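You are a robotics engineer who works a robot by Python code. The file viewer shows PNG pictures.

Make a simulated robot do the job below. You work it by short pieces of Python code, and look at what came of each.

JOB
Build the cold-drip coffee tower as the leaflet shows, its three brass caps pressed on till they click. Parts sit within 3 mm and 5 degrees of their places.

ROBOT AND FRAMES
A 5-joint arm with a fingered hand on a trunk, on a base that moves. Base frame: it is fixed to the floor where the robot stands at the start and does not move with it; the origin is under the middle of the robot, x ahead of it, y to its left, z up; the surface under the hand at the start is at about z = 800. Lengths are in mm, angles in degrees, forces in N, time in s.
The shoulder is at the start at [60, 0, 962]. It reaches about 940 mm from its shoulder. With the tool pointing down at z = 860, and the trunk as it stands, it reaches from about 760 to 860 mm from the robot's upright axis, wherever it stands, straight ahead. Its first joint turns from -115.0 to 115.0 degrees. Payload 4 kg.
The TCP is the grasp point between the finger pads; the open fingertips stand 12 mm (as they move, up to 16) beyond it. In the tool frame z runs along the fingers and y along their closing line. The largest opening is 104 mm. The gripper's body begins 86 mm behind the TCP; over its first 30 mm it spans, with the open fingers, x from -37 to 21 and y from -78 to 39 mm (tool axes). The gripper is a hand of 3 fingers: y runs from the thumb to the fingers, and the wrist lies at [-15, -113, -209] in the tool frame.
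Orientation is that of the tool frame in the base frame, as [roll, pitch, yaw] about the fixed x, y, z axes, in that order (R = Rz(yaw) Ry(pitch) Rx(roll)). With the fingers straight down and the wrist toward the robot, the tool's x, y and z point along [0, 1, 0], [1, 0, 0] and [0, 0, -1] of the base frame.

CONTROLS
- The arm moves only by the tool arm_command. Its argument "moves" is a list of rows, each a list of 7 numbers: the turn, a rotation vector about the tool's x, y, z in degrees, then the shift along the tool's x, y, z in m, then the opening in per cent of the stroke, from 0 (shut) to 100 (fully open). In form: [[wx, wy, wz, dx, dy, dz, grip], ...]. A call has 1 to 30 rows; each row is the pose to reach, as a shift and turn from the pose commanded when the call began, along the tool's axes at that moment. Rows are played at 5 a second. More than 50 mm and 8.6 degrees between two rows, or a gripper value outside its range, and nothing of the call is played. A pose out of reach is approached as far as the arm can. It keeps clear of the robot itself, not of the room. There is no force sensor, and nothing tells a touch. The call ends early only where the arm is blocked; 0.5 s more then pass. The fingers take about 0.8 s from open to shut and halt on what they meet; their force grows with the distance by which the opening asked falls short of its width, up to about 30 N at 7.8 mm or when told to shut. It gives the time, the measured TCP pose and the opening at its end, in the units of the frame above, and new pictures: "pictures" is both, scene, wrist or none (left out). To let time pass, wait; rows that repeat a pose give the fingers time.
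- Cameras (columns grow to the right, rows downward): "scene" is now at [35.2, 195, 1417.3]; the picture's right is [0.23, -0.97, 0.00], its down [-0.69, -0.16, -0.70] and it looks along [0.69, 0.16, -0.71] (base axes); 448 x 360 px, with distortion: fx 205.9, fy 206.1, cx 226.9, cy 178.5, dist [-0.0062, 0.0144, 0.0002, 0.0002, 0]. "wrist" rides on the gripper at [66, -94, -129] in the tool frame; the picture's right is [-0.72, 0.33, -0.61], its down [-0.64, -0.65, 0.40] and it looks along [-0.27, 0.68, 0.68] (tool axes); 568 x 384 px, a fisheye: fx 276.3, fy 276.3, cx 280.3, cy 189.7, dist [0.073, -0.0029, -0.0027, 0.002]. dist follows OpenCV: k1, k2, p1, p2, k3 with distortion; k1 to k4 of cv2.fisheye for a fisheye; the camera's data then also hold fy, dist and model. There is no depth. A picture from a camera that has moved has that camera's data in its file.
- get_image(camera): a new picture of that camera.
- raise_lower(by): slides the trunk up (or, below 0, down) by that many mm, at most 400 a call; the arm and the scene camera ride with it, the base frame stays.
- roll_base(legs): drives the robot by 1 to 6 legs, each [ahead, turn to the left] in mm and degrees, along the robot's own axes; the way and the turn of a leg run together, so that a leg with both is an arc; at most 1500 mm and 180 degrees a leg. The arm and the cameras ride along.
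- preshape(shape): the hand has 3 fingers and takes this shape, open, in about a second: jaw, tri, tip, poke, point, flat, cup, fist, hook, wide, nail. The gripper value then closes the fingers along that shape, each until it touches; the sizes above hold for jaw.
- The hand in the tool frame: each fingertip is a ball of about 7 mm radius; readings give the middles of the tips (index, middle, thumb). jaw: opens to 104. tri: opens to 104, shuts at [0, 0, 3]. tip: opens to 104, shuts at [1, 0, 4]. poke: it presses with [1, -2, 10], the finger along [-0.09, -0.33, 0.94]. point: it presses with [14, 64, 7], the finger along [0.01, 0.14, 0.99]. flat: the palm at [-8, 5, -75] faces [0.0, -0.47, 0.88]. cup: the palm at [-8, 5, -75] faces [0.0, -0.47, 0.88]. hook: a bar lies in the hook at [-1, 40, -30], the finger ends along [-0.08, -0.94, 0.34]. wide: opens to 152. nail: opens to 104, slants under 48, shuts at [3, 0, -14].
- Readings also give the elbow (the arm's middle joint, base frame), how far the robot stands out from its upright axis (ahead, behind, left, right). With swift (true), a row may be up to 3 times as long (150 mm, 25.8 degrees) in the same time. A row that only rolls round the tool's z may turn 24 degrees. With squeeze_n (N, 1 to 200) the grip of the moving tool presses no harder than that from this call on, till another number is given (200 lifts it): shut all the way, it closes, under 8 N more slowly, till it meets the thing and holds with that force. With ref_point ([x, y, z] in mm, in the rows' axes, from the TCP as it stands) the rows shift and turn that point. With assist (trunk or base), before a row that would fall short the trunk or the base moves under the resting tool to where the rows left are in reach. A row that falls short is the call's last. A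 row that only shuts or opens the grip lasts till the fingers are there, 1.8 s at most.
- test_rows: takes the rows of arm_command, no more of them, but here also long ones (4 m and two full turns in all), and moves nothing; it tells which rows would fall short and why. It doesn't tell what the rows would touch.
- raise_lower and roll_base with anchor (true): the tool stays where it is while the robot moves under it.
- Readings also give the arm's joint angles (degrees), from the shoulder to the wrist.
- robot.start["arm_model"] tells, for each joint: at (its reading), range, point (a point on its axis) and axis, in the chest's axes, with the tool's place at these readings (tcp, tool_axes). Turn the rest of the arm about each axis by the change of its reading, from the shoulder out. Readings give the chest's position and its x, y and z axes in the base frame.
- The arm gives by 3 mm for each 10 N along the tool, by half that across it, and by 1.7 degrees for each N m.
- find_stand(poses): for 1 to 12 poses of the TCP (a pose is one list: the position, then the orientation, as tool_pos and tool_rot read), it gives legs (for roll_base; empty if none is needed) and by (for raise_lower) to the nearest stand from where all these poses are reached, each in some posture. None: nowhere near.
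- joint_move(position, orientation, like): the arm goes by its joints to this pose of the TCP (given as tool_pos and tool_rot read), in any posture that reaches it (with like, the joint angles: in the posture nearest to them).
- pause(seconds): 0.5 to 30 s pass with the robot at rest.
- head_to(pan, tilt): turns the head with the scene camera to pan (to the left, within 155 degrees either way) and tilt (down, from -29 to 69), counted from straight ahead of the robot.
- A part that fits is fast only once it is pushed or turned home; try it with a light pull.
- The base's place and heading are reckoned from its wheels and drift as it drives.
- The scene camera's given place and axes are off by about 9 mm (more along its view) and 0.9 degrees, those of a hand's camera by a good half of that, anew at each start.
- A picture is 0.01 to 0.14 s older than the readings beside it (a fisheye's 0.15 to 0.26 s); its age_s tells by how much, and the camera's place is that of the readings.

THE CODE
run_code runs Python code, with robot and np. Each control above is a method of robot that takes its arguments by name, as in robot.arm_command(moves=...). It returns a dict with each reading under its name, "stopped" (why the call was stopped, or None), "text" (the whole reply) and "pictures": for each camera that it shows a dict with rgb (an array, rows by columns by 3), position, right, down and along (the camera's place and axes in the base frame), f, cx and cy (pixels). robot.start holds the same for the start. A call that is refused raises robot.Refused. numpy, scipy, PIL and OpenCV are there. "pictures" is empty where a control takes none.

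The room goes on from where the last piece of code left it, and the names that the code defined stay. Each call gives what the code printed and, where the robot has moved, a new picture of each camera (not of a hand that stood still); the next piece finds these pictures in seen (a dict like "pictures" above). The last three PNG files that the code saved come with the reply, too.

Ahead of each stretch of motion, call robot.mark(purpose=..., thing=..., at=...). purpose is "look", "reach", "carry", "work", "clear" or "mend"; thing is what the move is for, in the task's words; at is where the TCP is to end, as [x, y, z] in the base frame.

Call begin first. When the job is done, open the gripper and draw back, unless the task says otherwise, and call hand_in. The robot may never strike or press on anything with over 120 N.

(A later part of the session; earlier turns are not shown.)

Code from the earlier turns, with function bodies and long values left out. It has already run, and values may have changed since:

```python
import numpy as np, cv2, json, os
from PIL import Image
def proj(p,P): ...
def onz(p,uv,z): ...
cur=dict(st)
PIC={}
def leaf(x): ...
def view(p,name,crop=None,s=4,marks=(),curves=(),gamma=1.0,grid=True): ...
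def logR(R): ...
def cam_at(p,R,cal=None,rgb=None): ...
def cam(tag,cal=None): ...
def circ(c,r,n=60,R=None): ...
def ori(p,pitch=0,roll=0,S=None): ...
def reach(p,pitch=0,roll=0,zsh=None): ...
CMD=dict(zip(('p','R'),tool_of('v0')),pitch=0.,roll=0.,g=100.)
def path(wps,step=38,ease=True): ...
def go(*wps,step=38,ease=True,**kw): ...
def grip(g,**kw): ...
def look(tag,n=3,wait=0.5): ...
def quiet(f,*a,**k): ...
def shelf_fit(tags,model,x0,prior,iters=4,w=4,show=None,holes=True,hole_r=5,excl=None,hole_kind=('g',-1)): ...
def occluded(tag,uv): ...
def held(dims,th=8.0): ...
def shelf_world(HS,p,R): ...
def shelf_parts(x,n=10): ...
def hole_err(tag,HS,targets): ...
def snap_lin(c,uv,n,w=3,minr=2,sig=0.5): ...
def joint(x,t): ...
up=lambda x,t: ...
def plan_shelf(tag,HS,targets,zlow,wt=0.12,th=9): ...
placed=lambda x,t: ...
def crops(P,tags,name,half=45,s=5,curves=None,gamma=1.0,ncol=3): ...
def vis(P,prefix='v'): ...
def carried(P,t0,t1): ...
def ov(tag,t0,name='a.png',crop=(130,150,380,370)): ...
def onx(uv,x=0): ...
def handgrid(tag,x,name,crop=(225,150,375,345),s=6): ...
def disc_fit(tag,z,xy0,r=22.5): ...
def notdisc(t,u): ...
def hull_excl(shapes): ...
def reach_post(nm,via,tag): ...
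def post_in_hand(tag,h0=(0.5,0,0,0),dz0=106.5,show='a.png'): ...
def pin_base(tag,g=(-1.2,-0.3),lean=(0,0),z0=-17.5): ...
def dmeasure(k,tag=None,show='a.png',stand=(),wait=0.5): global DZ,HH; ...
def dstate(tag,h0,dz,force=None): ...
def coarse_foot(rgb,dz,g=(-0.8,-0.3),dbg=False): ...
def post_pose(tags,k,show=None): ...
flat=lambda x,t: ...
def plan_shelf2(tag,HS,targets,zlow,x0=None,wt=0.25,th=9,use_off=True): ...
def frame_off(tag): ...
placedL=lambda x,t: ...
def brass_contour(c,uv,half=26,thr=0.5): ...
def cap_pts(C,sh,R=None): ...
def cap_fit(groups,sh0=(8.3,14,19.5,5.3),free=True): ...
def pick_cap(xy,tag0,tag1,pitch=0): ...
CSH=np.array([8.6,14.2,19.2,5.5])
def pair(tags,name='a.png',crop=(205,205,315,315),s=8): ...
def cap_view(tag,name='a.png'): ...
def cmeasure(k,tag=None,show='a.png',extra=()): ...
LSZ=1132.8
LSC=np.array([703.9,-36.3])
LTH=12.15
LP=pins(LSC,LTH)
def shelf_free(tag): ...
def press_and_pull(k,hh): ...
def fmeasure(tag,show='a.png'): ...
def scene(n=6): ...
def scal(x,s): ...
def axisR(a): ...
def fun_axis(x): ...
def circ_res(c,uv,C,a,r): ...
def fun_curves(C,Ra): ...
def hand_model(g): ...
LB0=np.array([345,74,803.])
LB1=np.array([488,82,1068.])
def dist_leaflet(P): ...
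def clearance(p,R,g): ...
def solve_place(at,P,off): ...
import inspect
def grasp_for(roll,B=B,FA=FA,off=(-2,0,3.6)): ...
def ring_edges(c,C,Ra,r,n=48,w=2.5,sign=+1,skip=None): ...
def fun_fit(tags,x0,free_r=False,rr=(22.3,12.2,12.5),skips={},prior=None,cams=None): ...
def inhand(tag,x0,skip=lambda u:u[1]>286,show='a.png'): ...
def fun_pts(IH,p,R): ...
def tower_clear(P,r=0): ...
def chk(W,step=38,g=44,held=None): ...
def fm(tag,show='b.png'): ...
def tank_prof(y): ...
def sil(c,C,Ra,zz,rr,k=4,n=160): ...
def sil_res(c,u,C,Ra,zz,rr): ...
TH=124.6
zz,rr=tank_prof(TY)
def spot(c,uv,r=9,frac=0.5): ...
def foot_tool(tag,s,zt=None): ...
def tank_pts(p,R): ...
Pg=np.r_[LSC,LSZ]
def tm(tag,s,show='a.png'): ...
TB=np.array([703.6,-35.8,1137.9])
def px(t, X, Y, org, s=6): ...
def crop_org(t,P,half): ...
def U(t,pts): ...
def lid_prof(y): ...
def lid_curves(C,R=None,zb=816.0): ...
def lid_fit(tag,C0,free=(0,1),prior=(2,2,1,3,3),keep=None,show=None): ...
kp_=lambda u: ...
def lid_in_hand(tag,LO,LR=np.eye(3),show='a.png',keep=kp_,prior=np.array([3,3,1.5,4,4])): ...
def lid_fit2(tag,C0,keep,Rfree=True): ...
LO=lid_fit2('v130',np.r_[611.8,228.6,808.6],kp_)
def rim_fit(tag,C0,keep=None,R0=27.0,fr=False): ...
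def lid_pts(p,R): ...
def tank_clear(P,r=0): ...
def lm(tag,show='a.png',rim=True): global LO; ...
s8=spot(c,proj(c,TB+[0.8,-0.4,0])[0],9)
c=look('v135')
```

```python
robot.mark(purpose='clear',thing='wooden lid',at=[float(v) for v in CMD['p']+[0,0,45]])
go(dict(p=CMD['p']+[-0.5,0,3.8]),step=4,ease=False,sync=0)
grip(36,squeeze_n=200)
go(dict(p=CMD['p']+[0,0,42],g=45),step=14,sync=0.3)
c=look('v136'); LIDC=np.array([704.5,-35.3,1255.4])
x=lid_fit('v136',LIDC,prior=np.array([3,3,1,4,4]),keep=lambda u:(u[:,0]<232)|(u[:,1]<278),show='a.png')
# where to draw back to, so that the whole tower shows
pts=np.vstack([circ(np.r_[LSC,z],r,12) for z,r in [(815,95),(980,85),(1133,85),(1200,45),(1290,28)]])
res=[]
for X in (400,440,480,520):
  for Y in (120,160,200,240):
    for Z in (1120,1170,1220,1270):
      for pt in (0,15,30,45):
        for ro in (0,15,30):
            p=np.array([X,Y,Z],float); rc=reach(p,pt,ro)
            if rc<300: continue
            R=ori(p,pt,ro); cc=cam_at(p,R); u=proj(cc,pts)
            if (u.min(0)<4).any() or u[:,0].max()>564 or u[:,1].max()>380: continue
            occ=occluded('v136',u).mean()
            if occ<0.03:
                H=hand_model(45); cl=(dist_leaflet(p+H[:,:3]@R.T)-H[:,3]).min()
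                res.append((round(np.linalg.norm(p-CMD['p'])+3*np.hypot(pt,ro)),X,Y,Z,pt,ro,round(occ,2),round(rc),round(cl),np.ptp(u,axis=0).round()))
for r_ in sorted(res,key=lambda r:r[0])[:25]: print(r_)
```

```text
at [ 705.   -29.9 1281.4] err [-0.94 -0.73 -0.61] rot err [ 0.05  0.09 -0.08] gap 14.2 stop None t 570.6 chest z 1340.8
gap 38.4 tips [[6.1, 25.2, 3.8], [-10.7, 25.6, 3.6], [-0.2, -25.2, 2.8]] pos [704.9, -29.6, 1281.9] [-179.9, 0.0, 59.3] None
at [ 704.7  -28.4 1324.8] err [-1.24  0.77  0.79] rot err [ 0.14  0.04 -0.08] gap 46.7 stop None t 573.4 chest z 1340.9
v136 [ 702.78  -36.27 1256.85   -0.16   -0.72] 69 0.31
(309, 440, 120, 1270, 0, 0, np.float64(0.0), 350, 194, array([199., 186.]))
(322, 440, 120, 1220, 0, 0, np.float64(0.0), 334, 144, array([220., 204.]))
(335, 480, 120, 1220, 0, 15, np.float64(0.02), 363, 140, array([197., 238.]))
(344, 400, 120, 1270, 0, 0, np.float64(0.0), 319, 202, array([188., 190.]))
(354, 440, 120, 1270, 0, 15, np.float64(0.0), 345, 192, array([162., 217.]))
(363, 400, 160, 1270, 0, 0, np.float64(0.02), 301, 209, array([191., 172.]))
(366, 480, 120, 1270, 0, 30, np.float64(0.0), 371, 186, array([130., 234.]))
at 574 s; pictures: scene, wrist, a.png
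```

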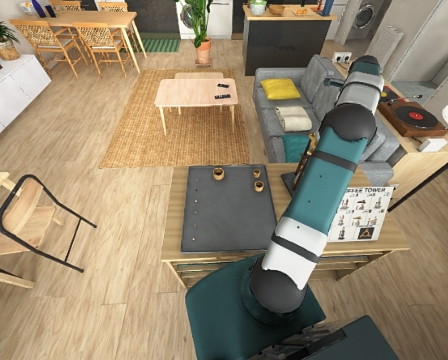

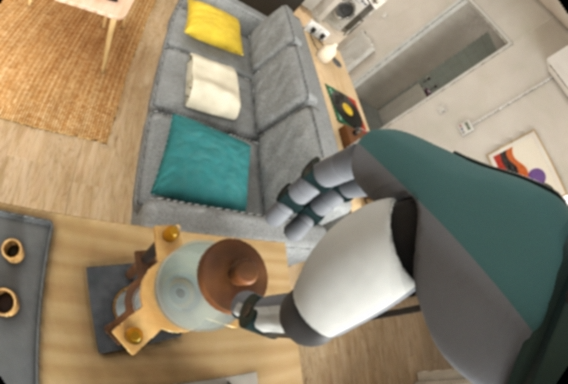

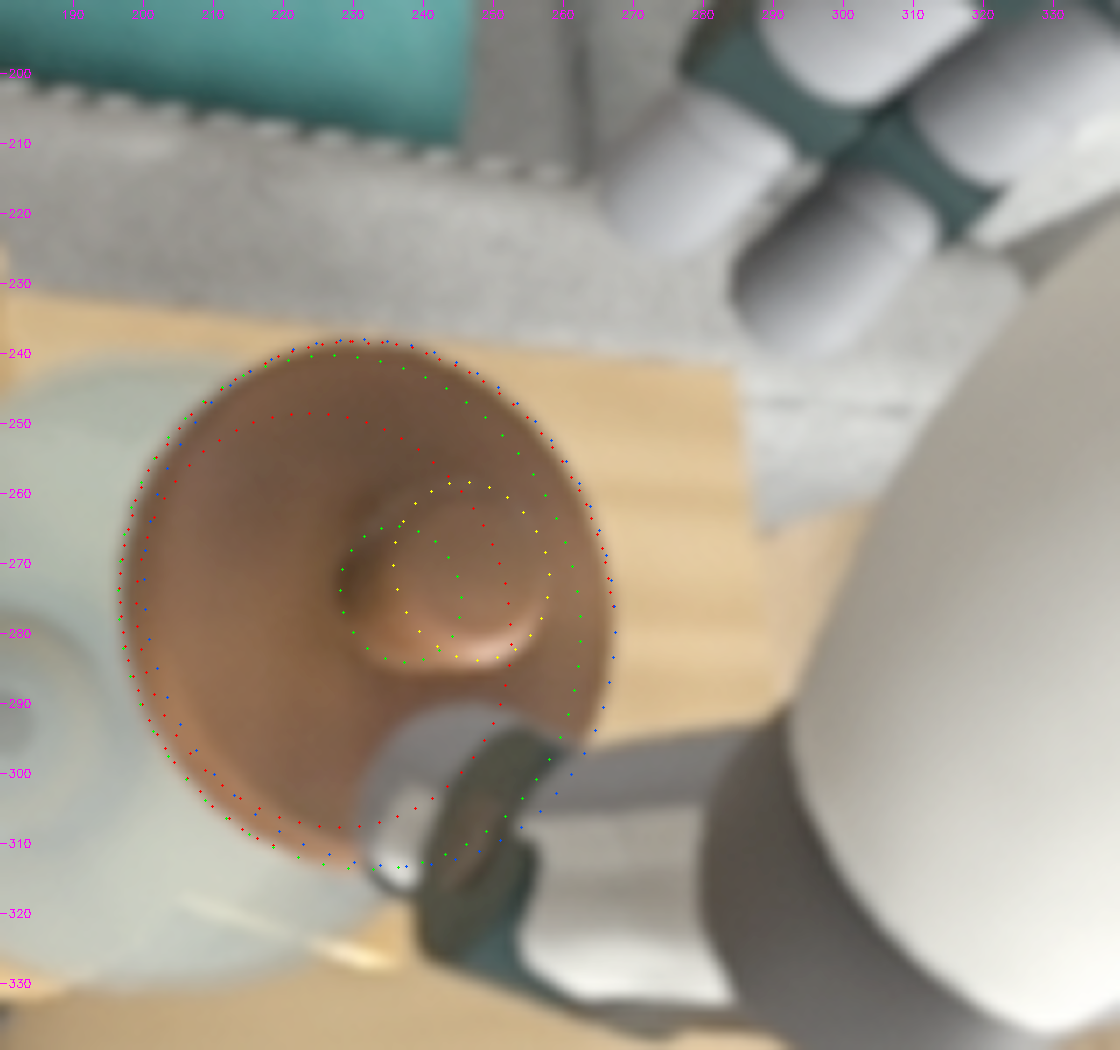

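```python
W=[dict(p=[615,22,1325],g=70),dict(p=[440,120,1220],g=100)]
for x in path(W)[::2]:
    R=ori(x[:3]); H=hand_model(x[5]); P=x[:3]+H[:,:3]@R.T
    print(x[:3].round(),(np.hypot(np.maximum(0,np.linalg.norm(P[:,:2]-TB[:2],axis=1)-np.where(P[:,2]>1272,9,43)),np.maximum(0,P[:,2]-1288))-H[:,3]).min().round(),(dist_leaflet(P)-H[:,3]).min().round(),reach(x[:3]).round())
robot.mark(purpose='clear',thing='coffee tower',at=[440.,120.,1220.])
go(*W,sync=0.15)
c=look('v137',n=8,wait=1.0)
# upright view of the tower from the wrist camera
def upright(c,target,fpx=1500,w=700,h=1500):
    z=np.array(target)-c['position']; z/=np.linalg.norm(z); x=np.cross(z,[0,0,1.]); x/=np.linalg.norm(x); y=np.cross(z,x)
    uu,vv=np.meshgrid(np.arange(w)-w/2,np.arange(h)-h/2); D=(uu[...,None]*x+vv[...,None]*y)/fpx+z
    m=proj(c,c['position']+D.reshape(-1,3)*300).reshape(h,w,2).astype(np.float32)
    pr=lambda P:np.c_[((P-c['position'])@x)/((P-c['position'])@z)*fpx+w/2,((P-c['position'])@y)/((P-c['position'])@z)*fpx+h/2]
    return cv2.remap(c['rgb'],m[...,0],m[...,1],cv2.INTER_CUBIC),pr
im,pr=upright(c,np.r_[LSC,1110],1400,700,1400); Image.fromarray(im).save('a.png')
```

```text
[ 695.  -23. 1324.] 27.0 300.0 644.0
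[ 642.    7. 1325.] 36.0 272.0 586.0
[ 582.   41. 1305.] 80.0 232.0 515.0
[ 525.   72. 1271.] 106.0 194.0 442.0
[ 468.  104. 1237.] 165.0 159.0 370.0
[ 440.  120. 1220.] 195.0 141.0 334.0
at [ 439.6  120.6 1221.6] err [-0.4  0.6  1.6] rot err [-0.16 -0.26  0.26] gap 103.7 stop None t 576.5 chest z 1340.9
at 578 s; pictures: scene, wrist, a.png
```

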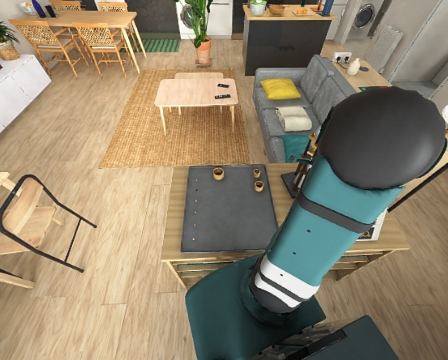

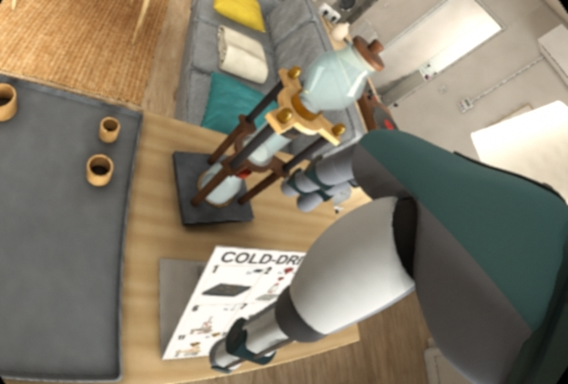

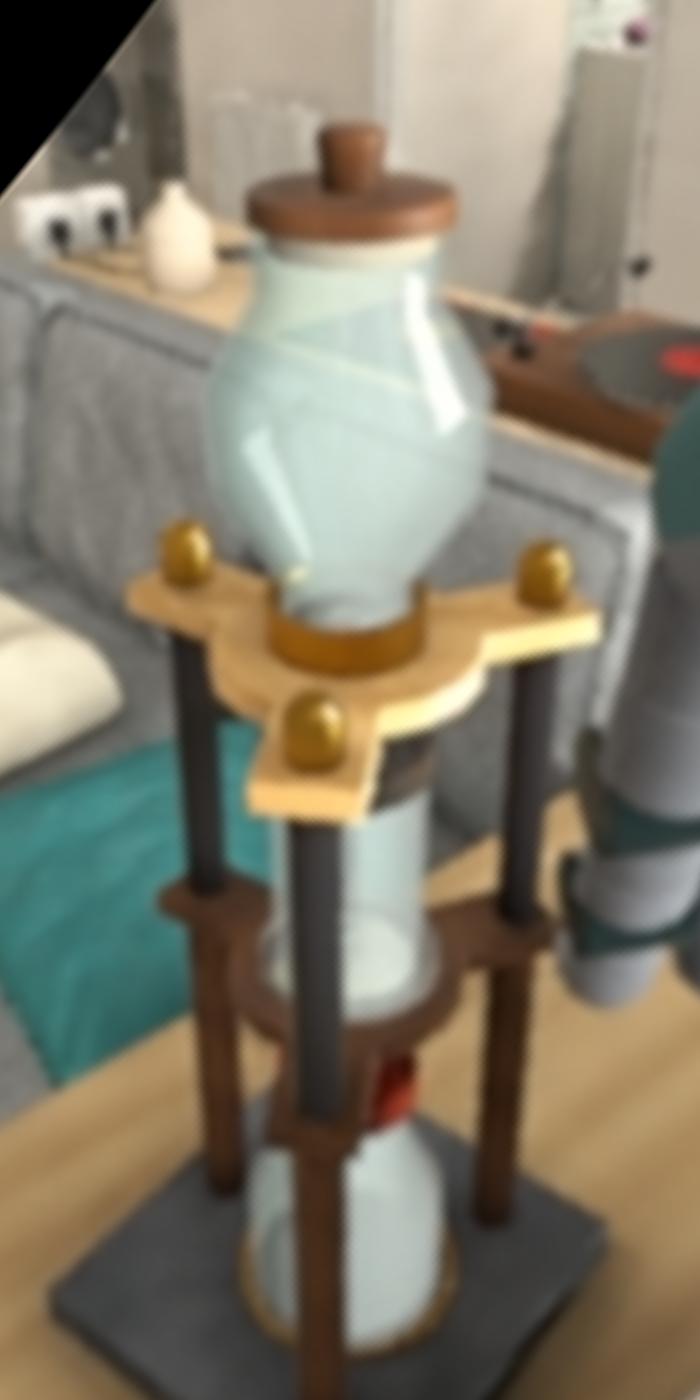

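```python
c=cam('v137')
sh=[np.vstack([circ(TB+[0,0,z],r+2.5,24) for z,r in zip(zz[::3],rr[::3])]),np.vstack([circ(Pg,27),circ(Pg+[0,0,16],27)])]+[cap_pts(np.r_[LP[j],LSZ],CSH) for j in range(3)]
xs=quiet(shelf_fit,['v137'],placedL,[*LSC,LSZ,LTH,0,0],np.array([3,3,3,1,2,2]),holes=False,excl=hull_excl(sh),w=3); print('shelf',xs.round(2),shelf_fit.sd.round(2))
S3=xs[:3]
im,pr=upright(c,np.r_[LSC,1200],2200,950,1200); im=np.ascontiguousarray(im); im0=im.copy()
cv=[circ(S3,25.6),circ(S3+[0,0,16],25.6),circ(S3,43.8),circ(S3+[0,0,4.6+TH],27),circ(S3+[0,0,4.6+TH],28.6),circ(S3+[0,0,4.6+TH-6.2],23.4),circ(S3+[0,0,4.6+TH+8],28.3),circ(S3+[0,0,4.6+TH+25],8.5,24),circ(S3+[0,0,4.6+66],42.8)]+[cap_pts(np.r_[np.array(LP[j])+S3[:2]-LSC,S3[2]],CSH) for j in range(3)]
for i,q in enumerate(cv):
    for u,v in pr(q): cv2.circle(im,(int(round(u)),int(round(v))),1,[(255,0,0),(0,255,0),(0,80,255),(255,0,255)][i%4],-1)
Image.fromarray(np.hstack([im0,im])).save('a.png')
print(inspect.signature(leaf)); 
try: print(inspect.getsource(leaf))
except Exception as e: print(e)
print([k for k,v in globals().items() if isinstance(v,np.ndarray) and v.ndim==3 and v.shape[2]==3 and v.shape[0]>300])
```

```text
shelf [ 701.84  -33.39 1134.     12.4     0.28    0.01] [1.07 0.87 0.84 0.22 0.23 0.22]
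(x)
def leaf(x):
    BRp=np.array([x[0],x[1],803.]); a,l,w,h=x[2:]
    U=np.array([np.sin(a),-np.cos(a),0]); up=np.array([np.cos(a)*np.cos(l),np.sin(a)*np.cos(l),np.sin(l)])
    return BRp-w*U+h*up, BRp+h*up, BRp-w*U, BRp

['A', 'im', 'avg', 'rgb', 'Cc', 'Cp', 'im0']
at 578 s; pictures: a.png
```

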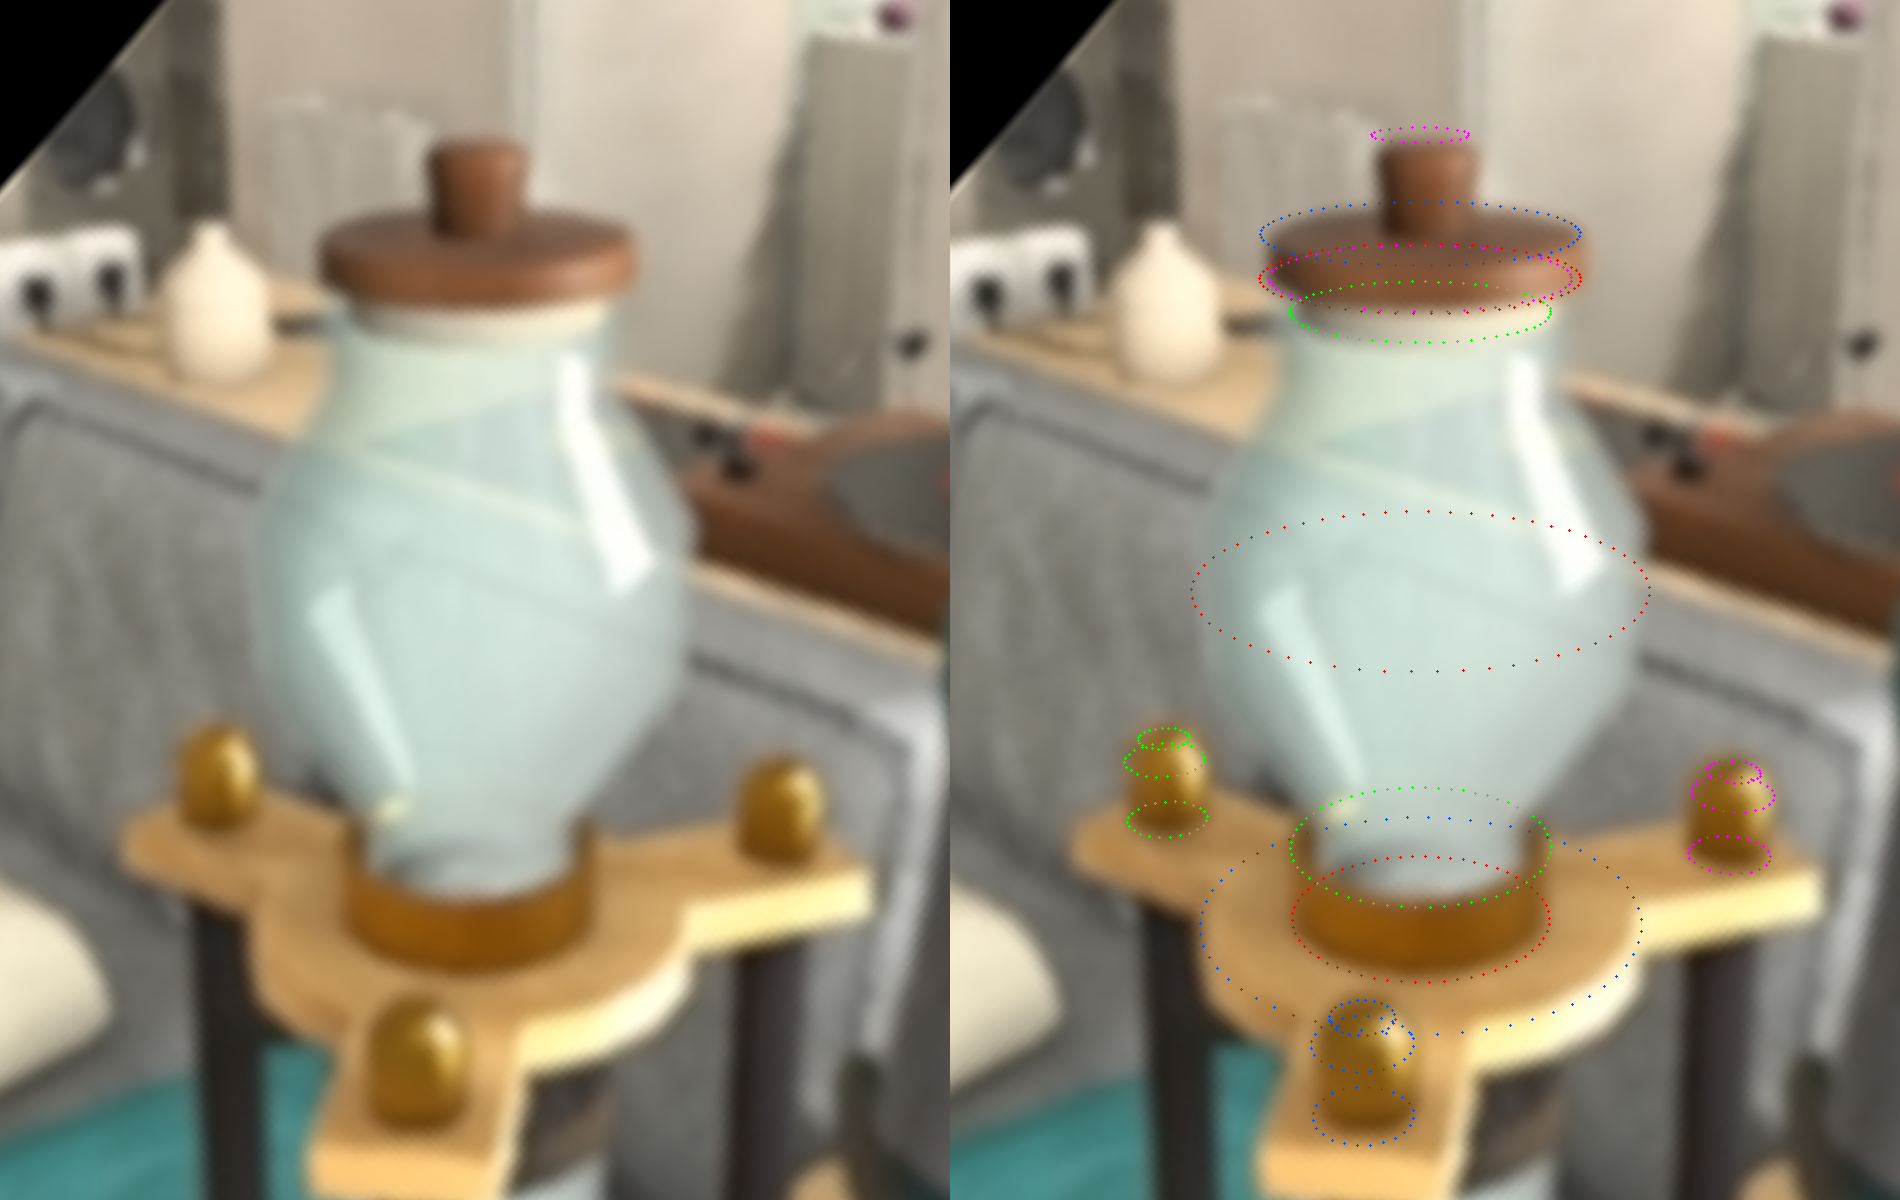

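```python
for k in ['A','avg','rgb','Cc','Cp']: print(k,globals()[k].shape,globals()[k].dtype)
# rectify the leaflet from every stored wrist picture that shows it well
e1=(LB1-LB0); e2=np.array([0.02,-1,0]); 
mid=LB0+0.5*e1+200*e2
print(vis(mid)[:40])
import os; print(sorted(os.listdir('pics'))[:20])
for k in ['A','Cc','Cp']:
    a=globals()[k]; a=np.clip(a,0,255).astype(np.uint8); 
    if a.shape[1]>1900: a=cv2.resize(a,None,fx=1900/a.shape[1],fy=1900/a.shape[1],interpolation=cv2.INTER_AREA)
    Image.fromarray(a).save({'A':'a.png','Cc':'b.png','Cp':'c.png'}[k])
```

```text
A (675, 675, 3) uint8
avg (360, 448, 3) uint8
rgb (384, 568, 3) uint8
Cc (660, 660, 3) uint8
Cp (675, 660, 3) uint8
[]
['000_scene.json', '000_scene.png', '000_wrist.json', '000_wrist.png', '001_scene.json', '001_scene.png', '001_wrist.json', '001_wrist.png', '004_scene.json', '004_scene.png', '004_wrist.json', '004_wrist.png', '012_scene.json', '012_scene.png', '012_wrist.json', '012_wrist.png', '013_scene.json', '013_scene.png', '014_scene.json', '014_scene.png']
at 578 s; pictures: a.png, b.png, c.png
```

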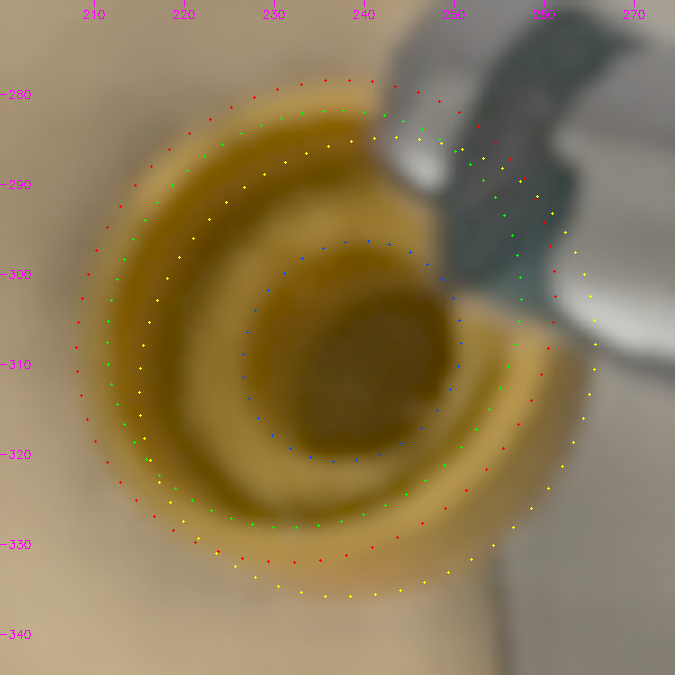

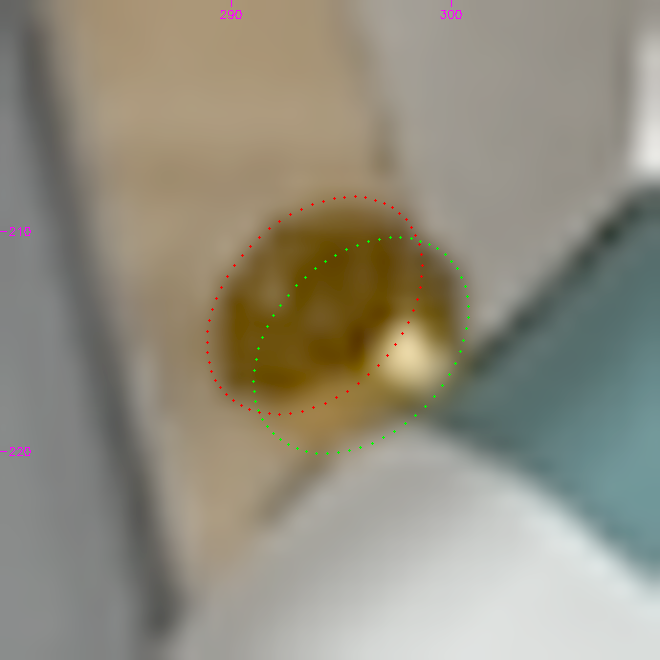

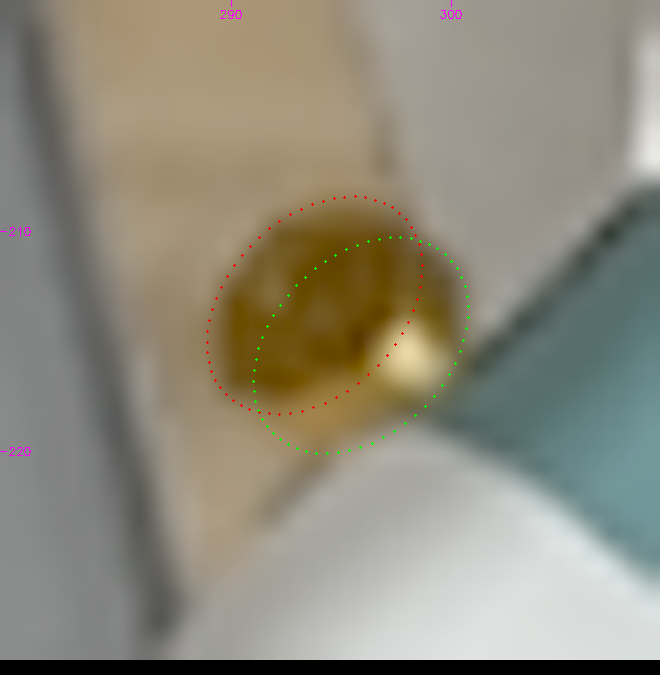

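```python
print(list(PIC.keys())[:10]); 
for k in list(PIC.keys())[:8]: print(k,list(PIC[k].keys()))
ims=[]
for k in list(PIC.keys())[:6]:
    for nm in ('wrist',):
        if nm in PIC[k]: ims.append(PIC[k][nm]['rgb'])
while len(ims)<6: ims.append(np.zeros_like(ims[0]))
Image.fromarray(np.vstack([np.hstack(ims[:3]),np.hstack(ims[3:6])])).save('a.png')
im,pr=upright(cam('v137'),np.r_[LSC,975],2600,900,1300); Image.fromarray((255*(im/255.)**0.75).astype(np.uint8)).save('b.png')
s=robot.start['pictures']['scene']; view(s,'c.png',None,4,grid=False)
```

```text
['back', 'A1', 'v0', 'v1', 'v2', 'v2b', 'v3', 'v4', 'v5', 'v6']
back ['scene', 'wrist', 'r']
A1 ['scene', 'wrist', 'r']
v0 ['scene', 'wrist', 'r', 'pose']
v1 ['scene', 'wrist', 'r']
v2 ['scene', 'wrist', 'r']
v2b ['scene', 'wrist', 'r', 'pose']
v3 ['scene', 'wrist', 'r', 'pose']
v4 ['scene', 'wrist', 'r', 'pose']
at 578 s; pictures: a.png, b.png, c.png
```

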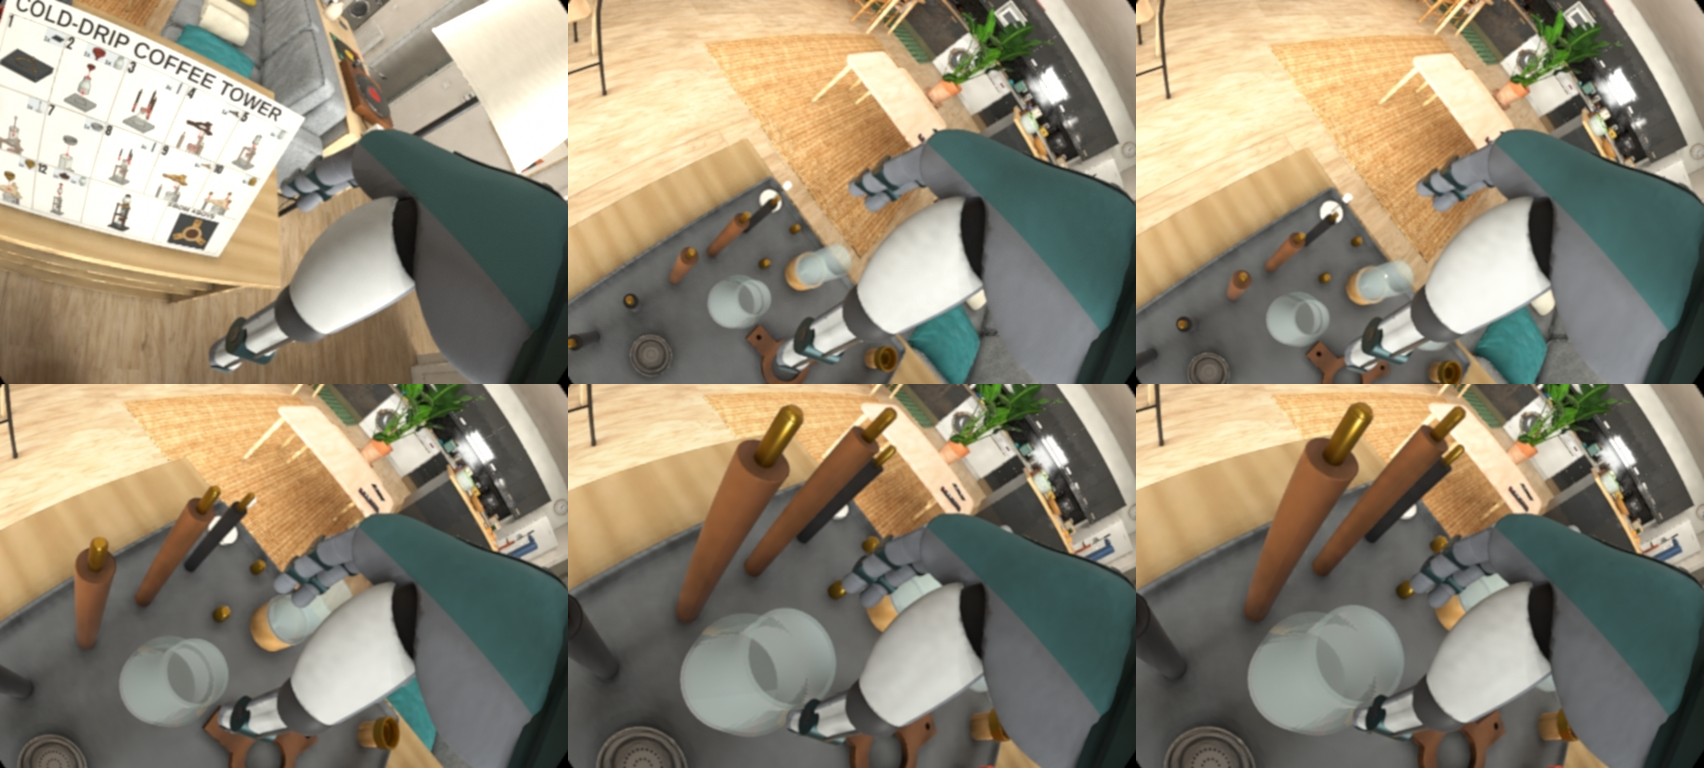

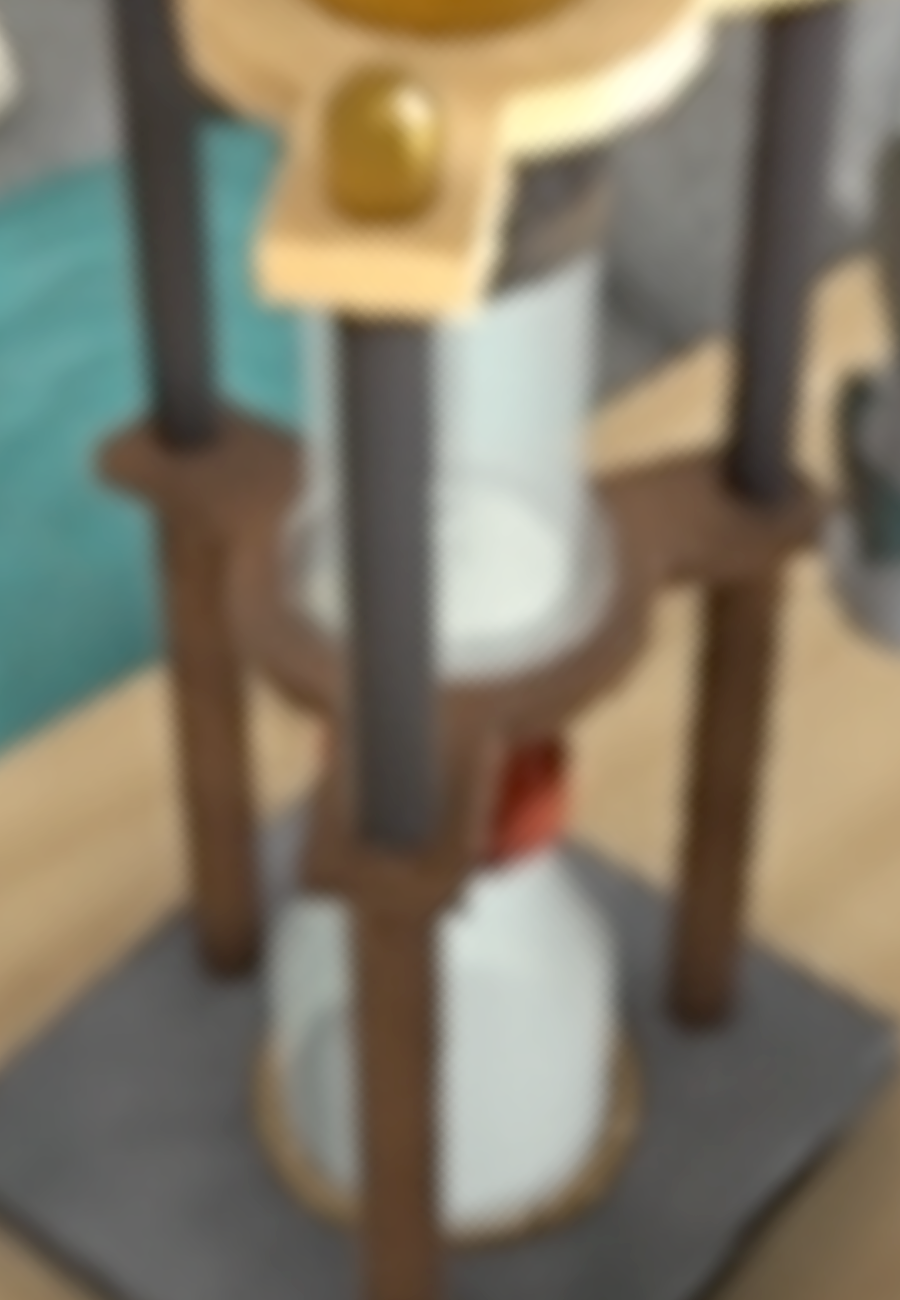

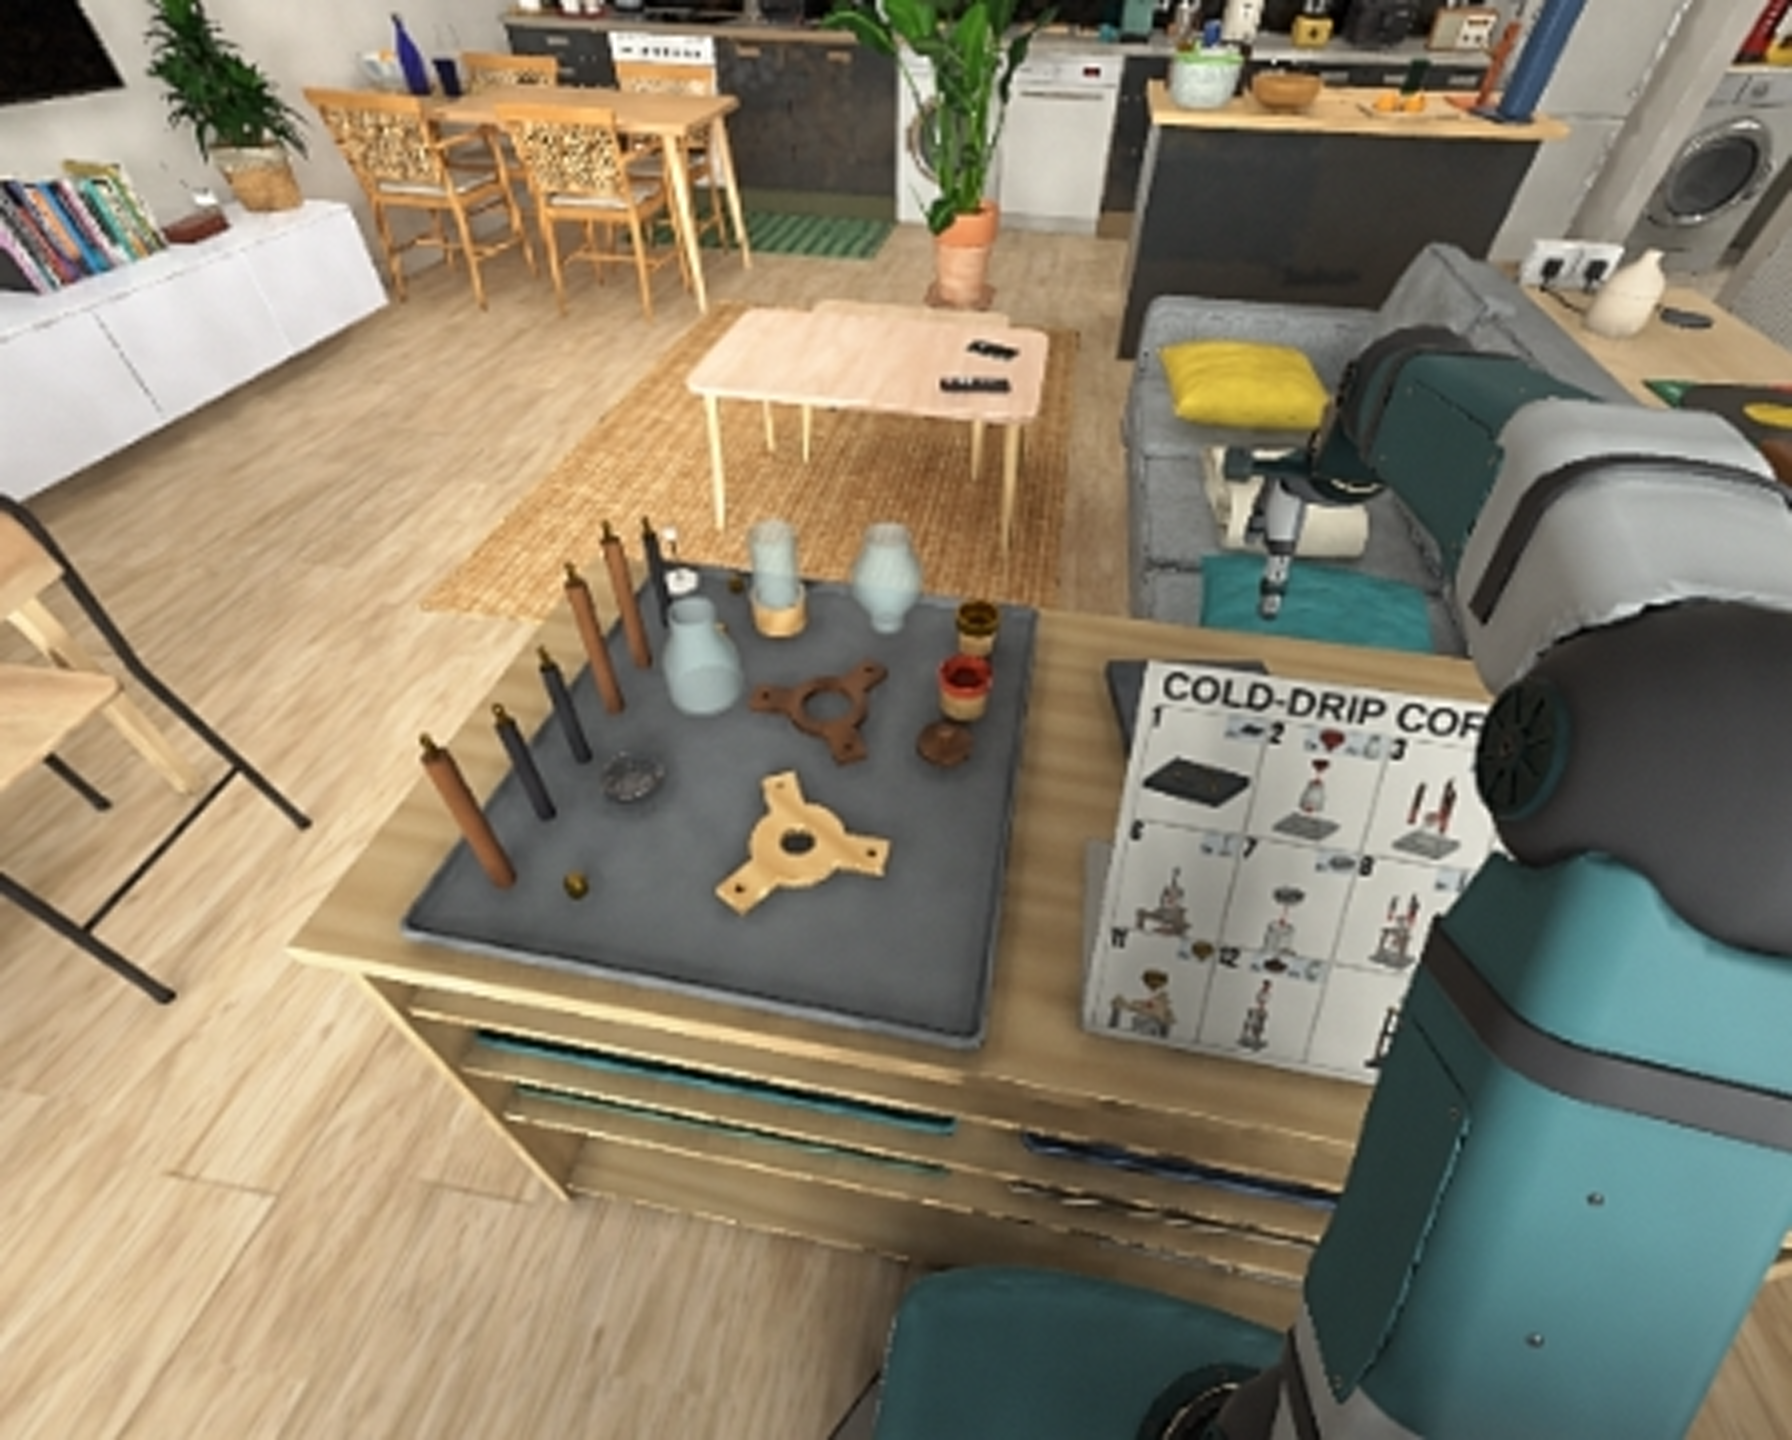

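Request:
hand_in()

```text
Handed in.
```

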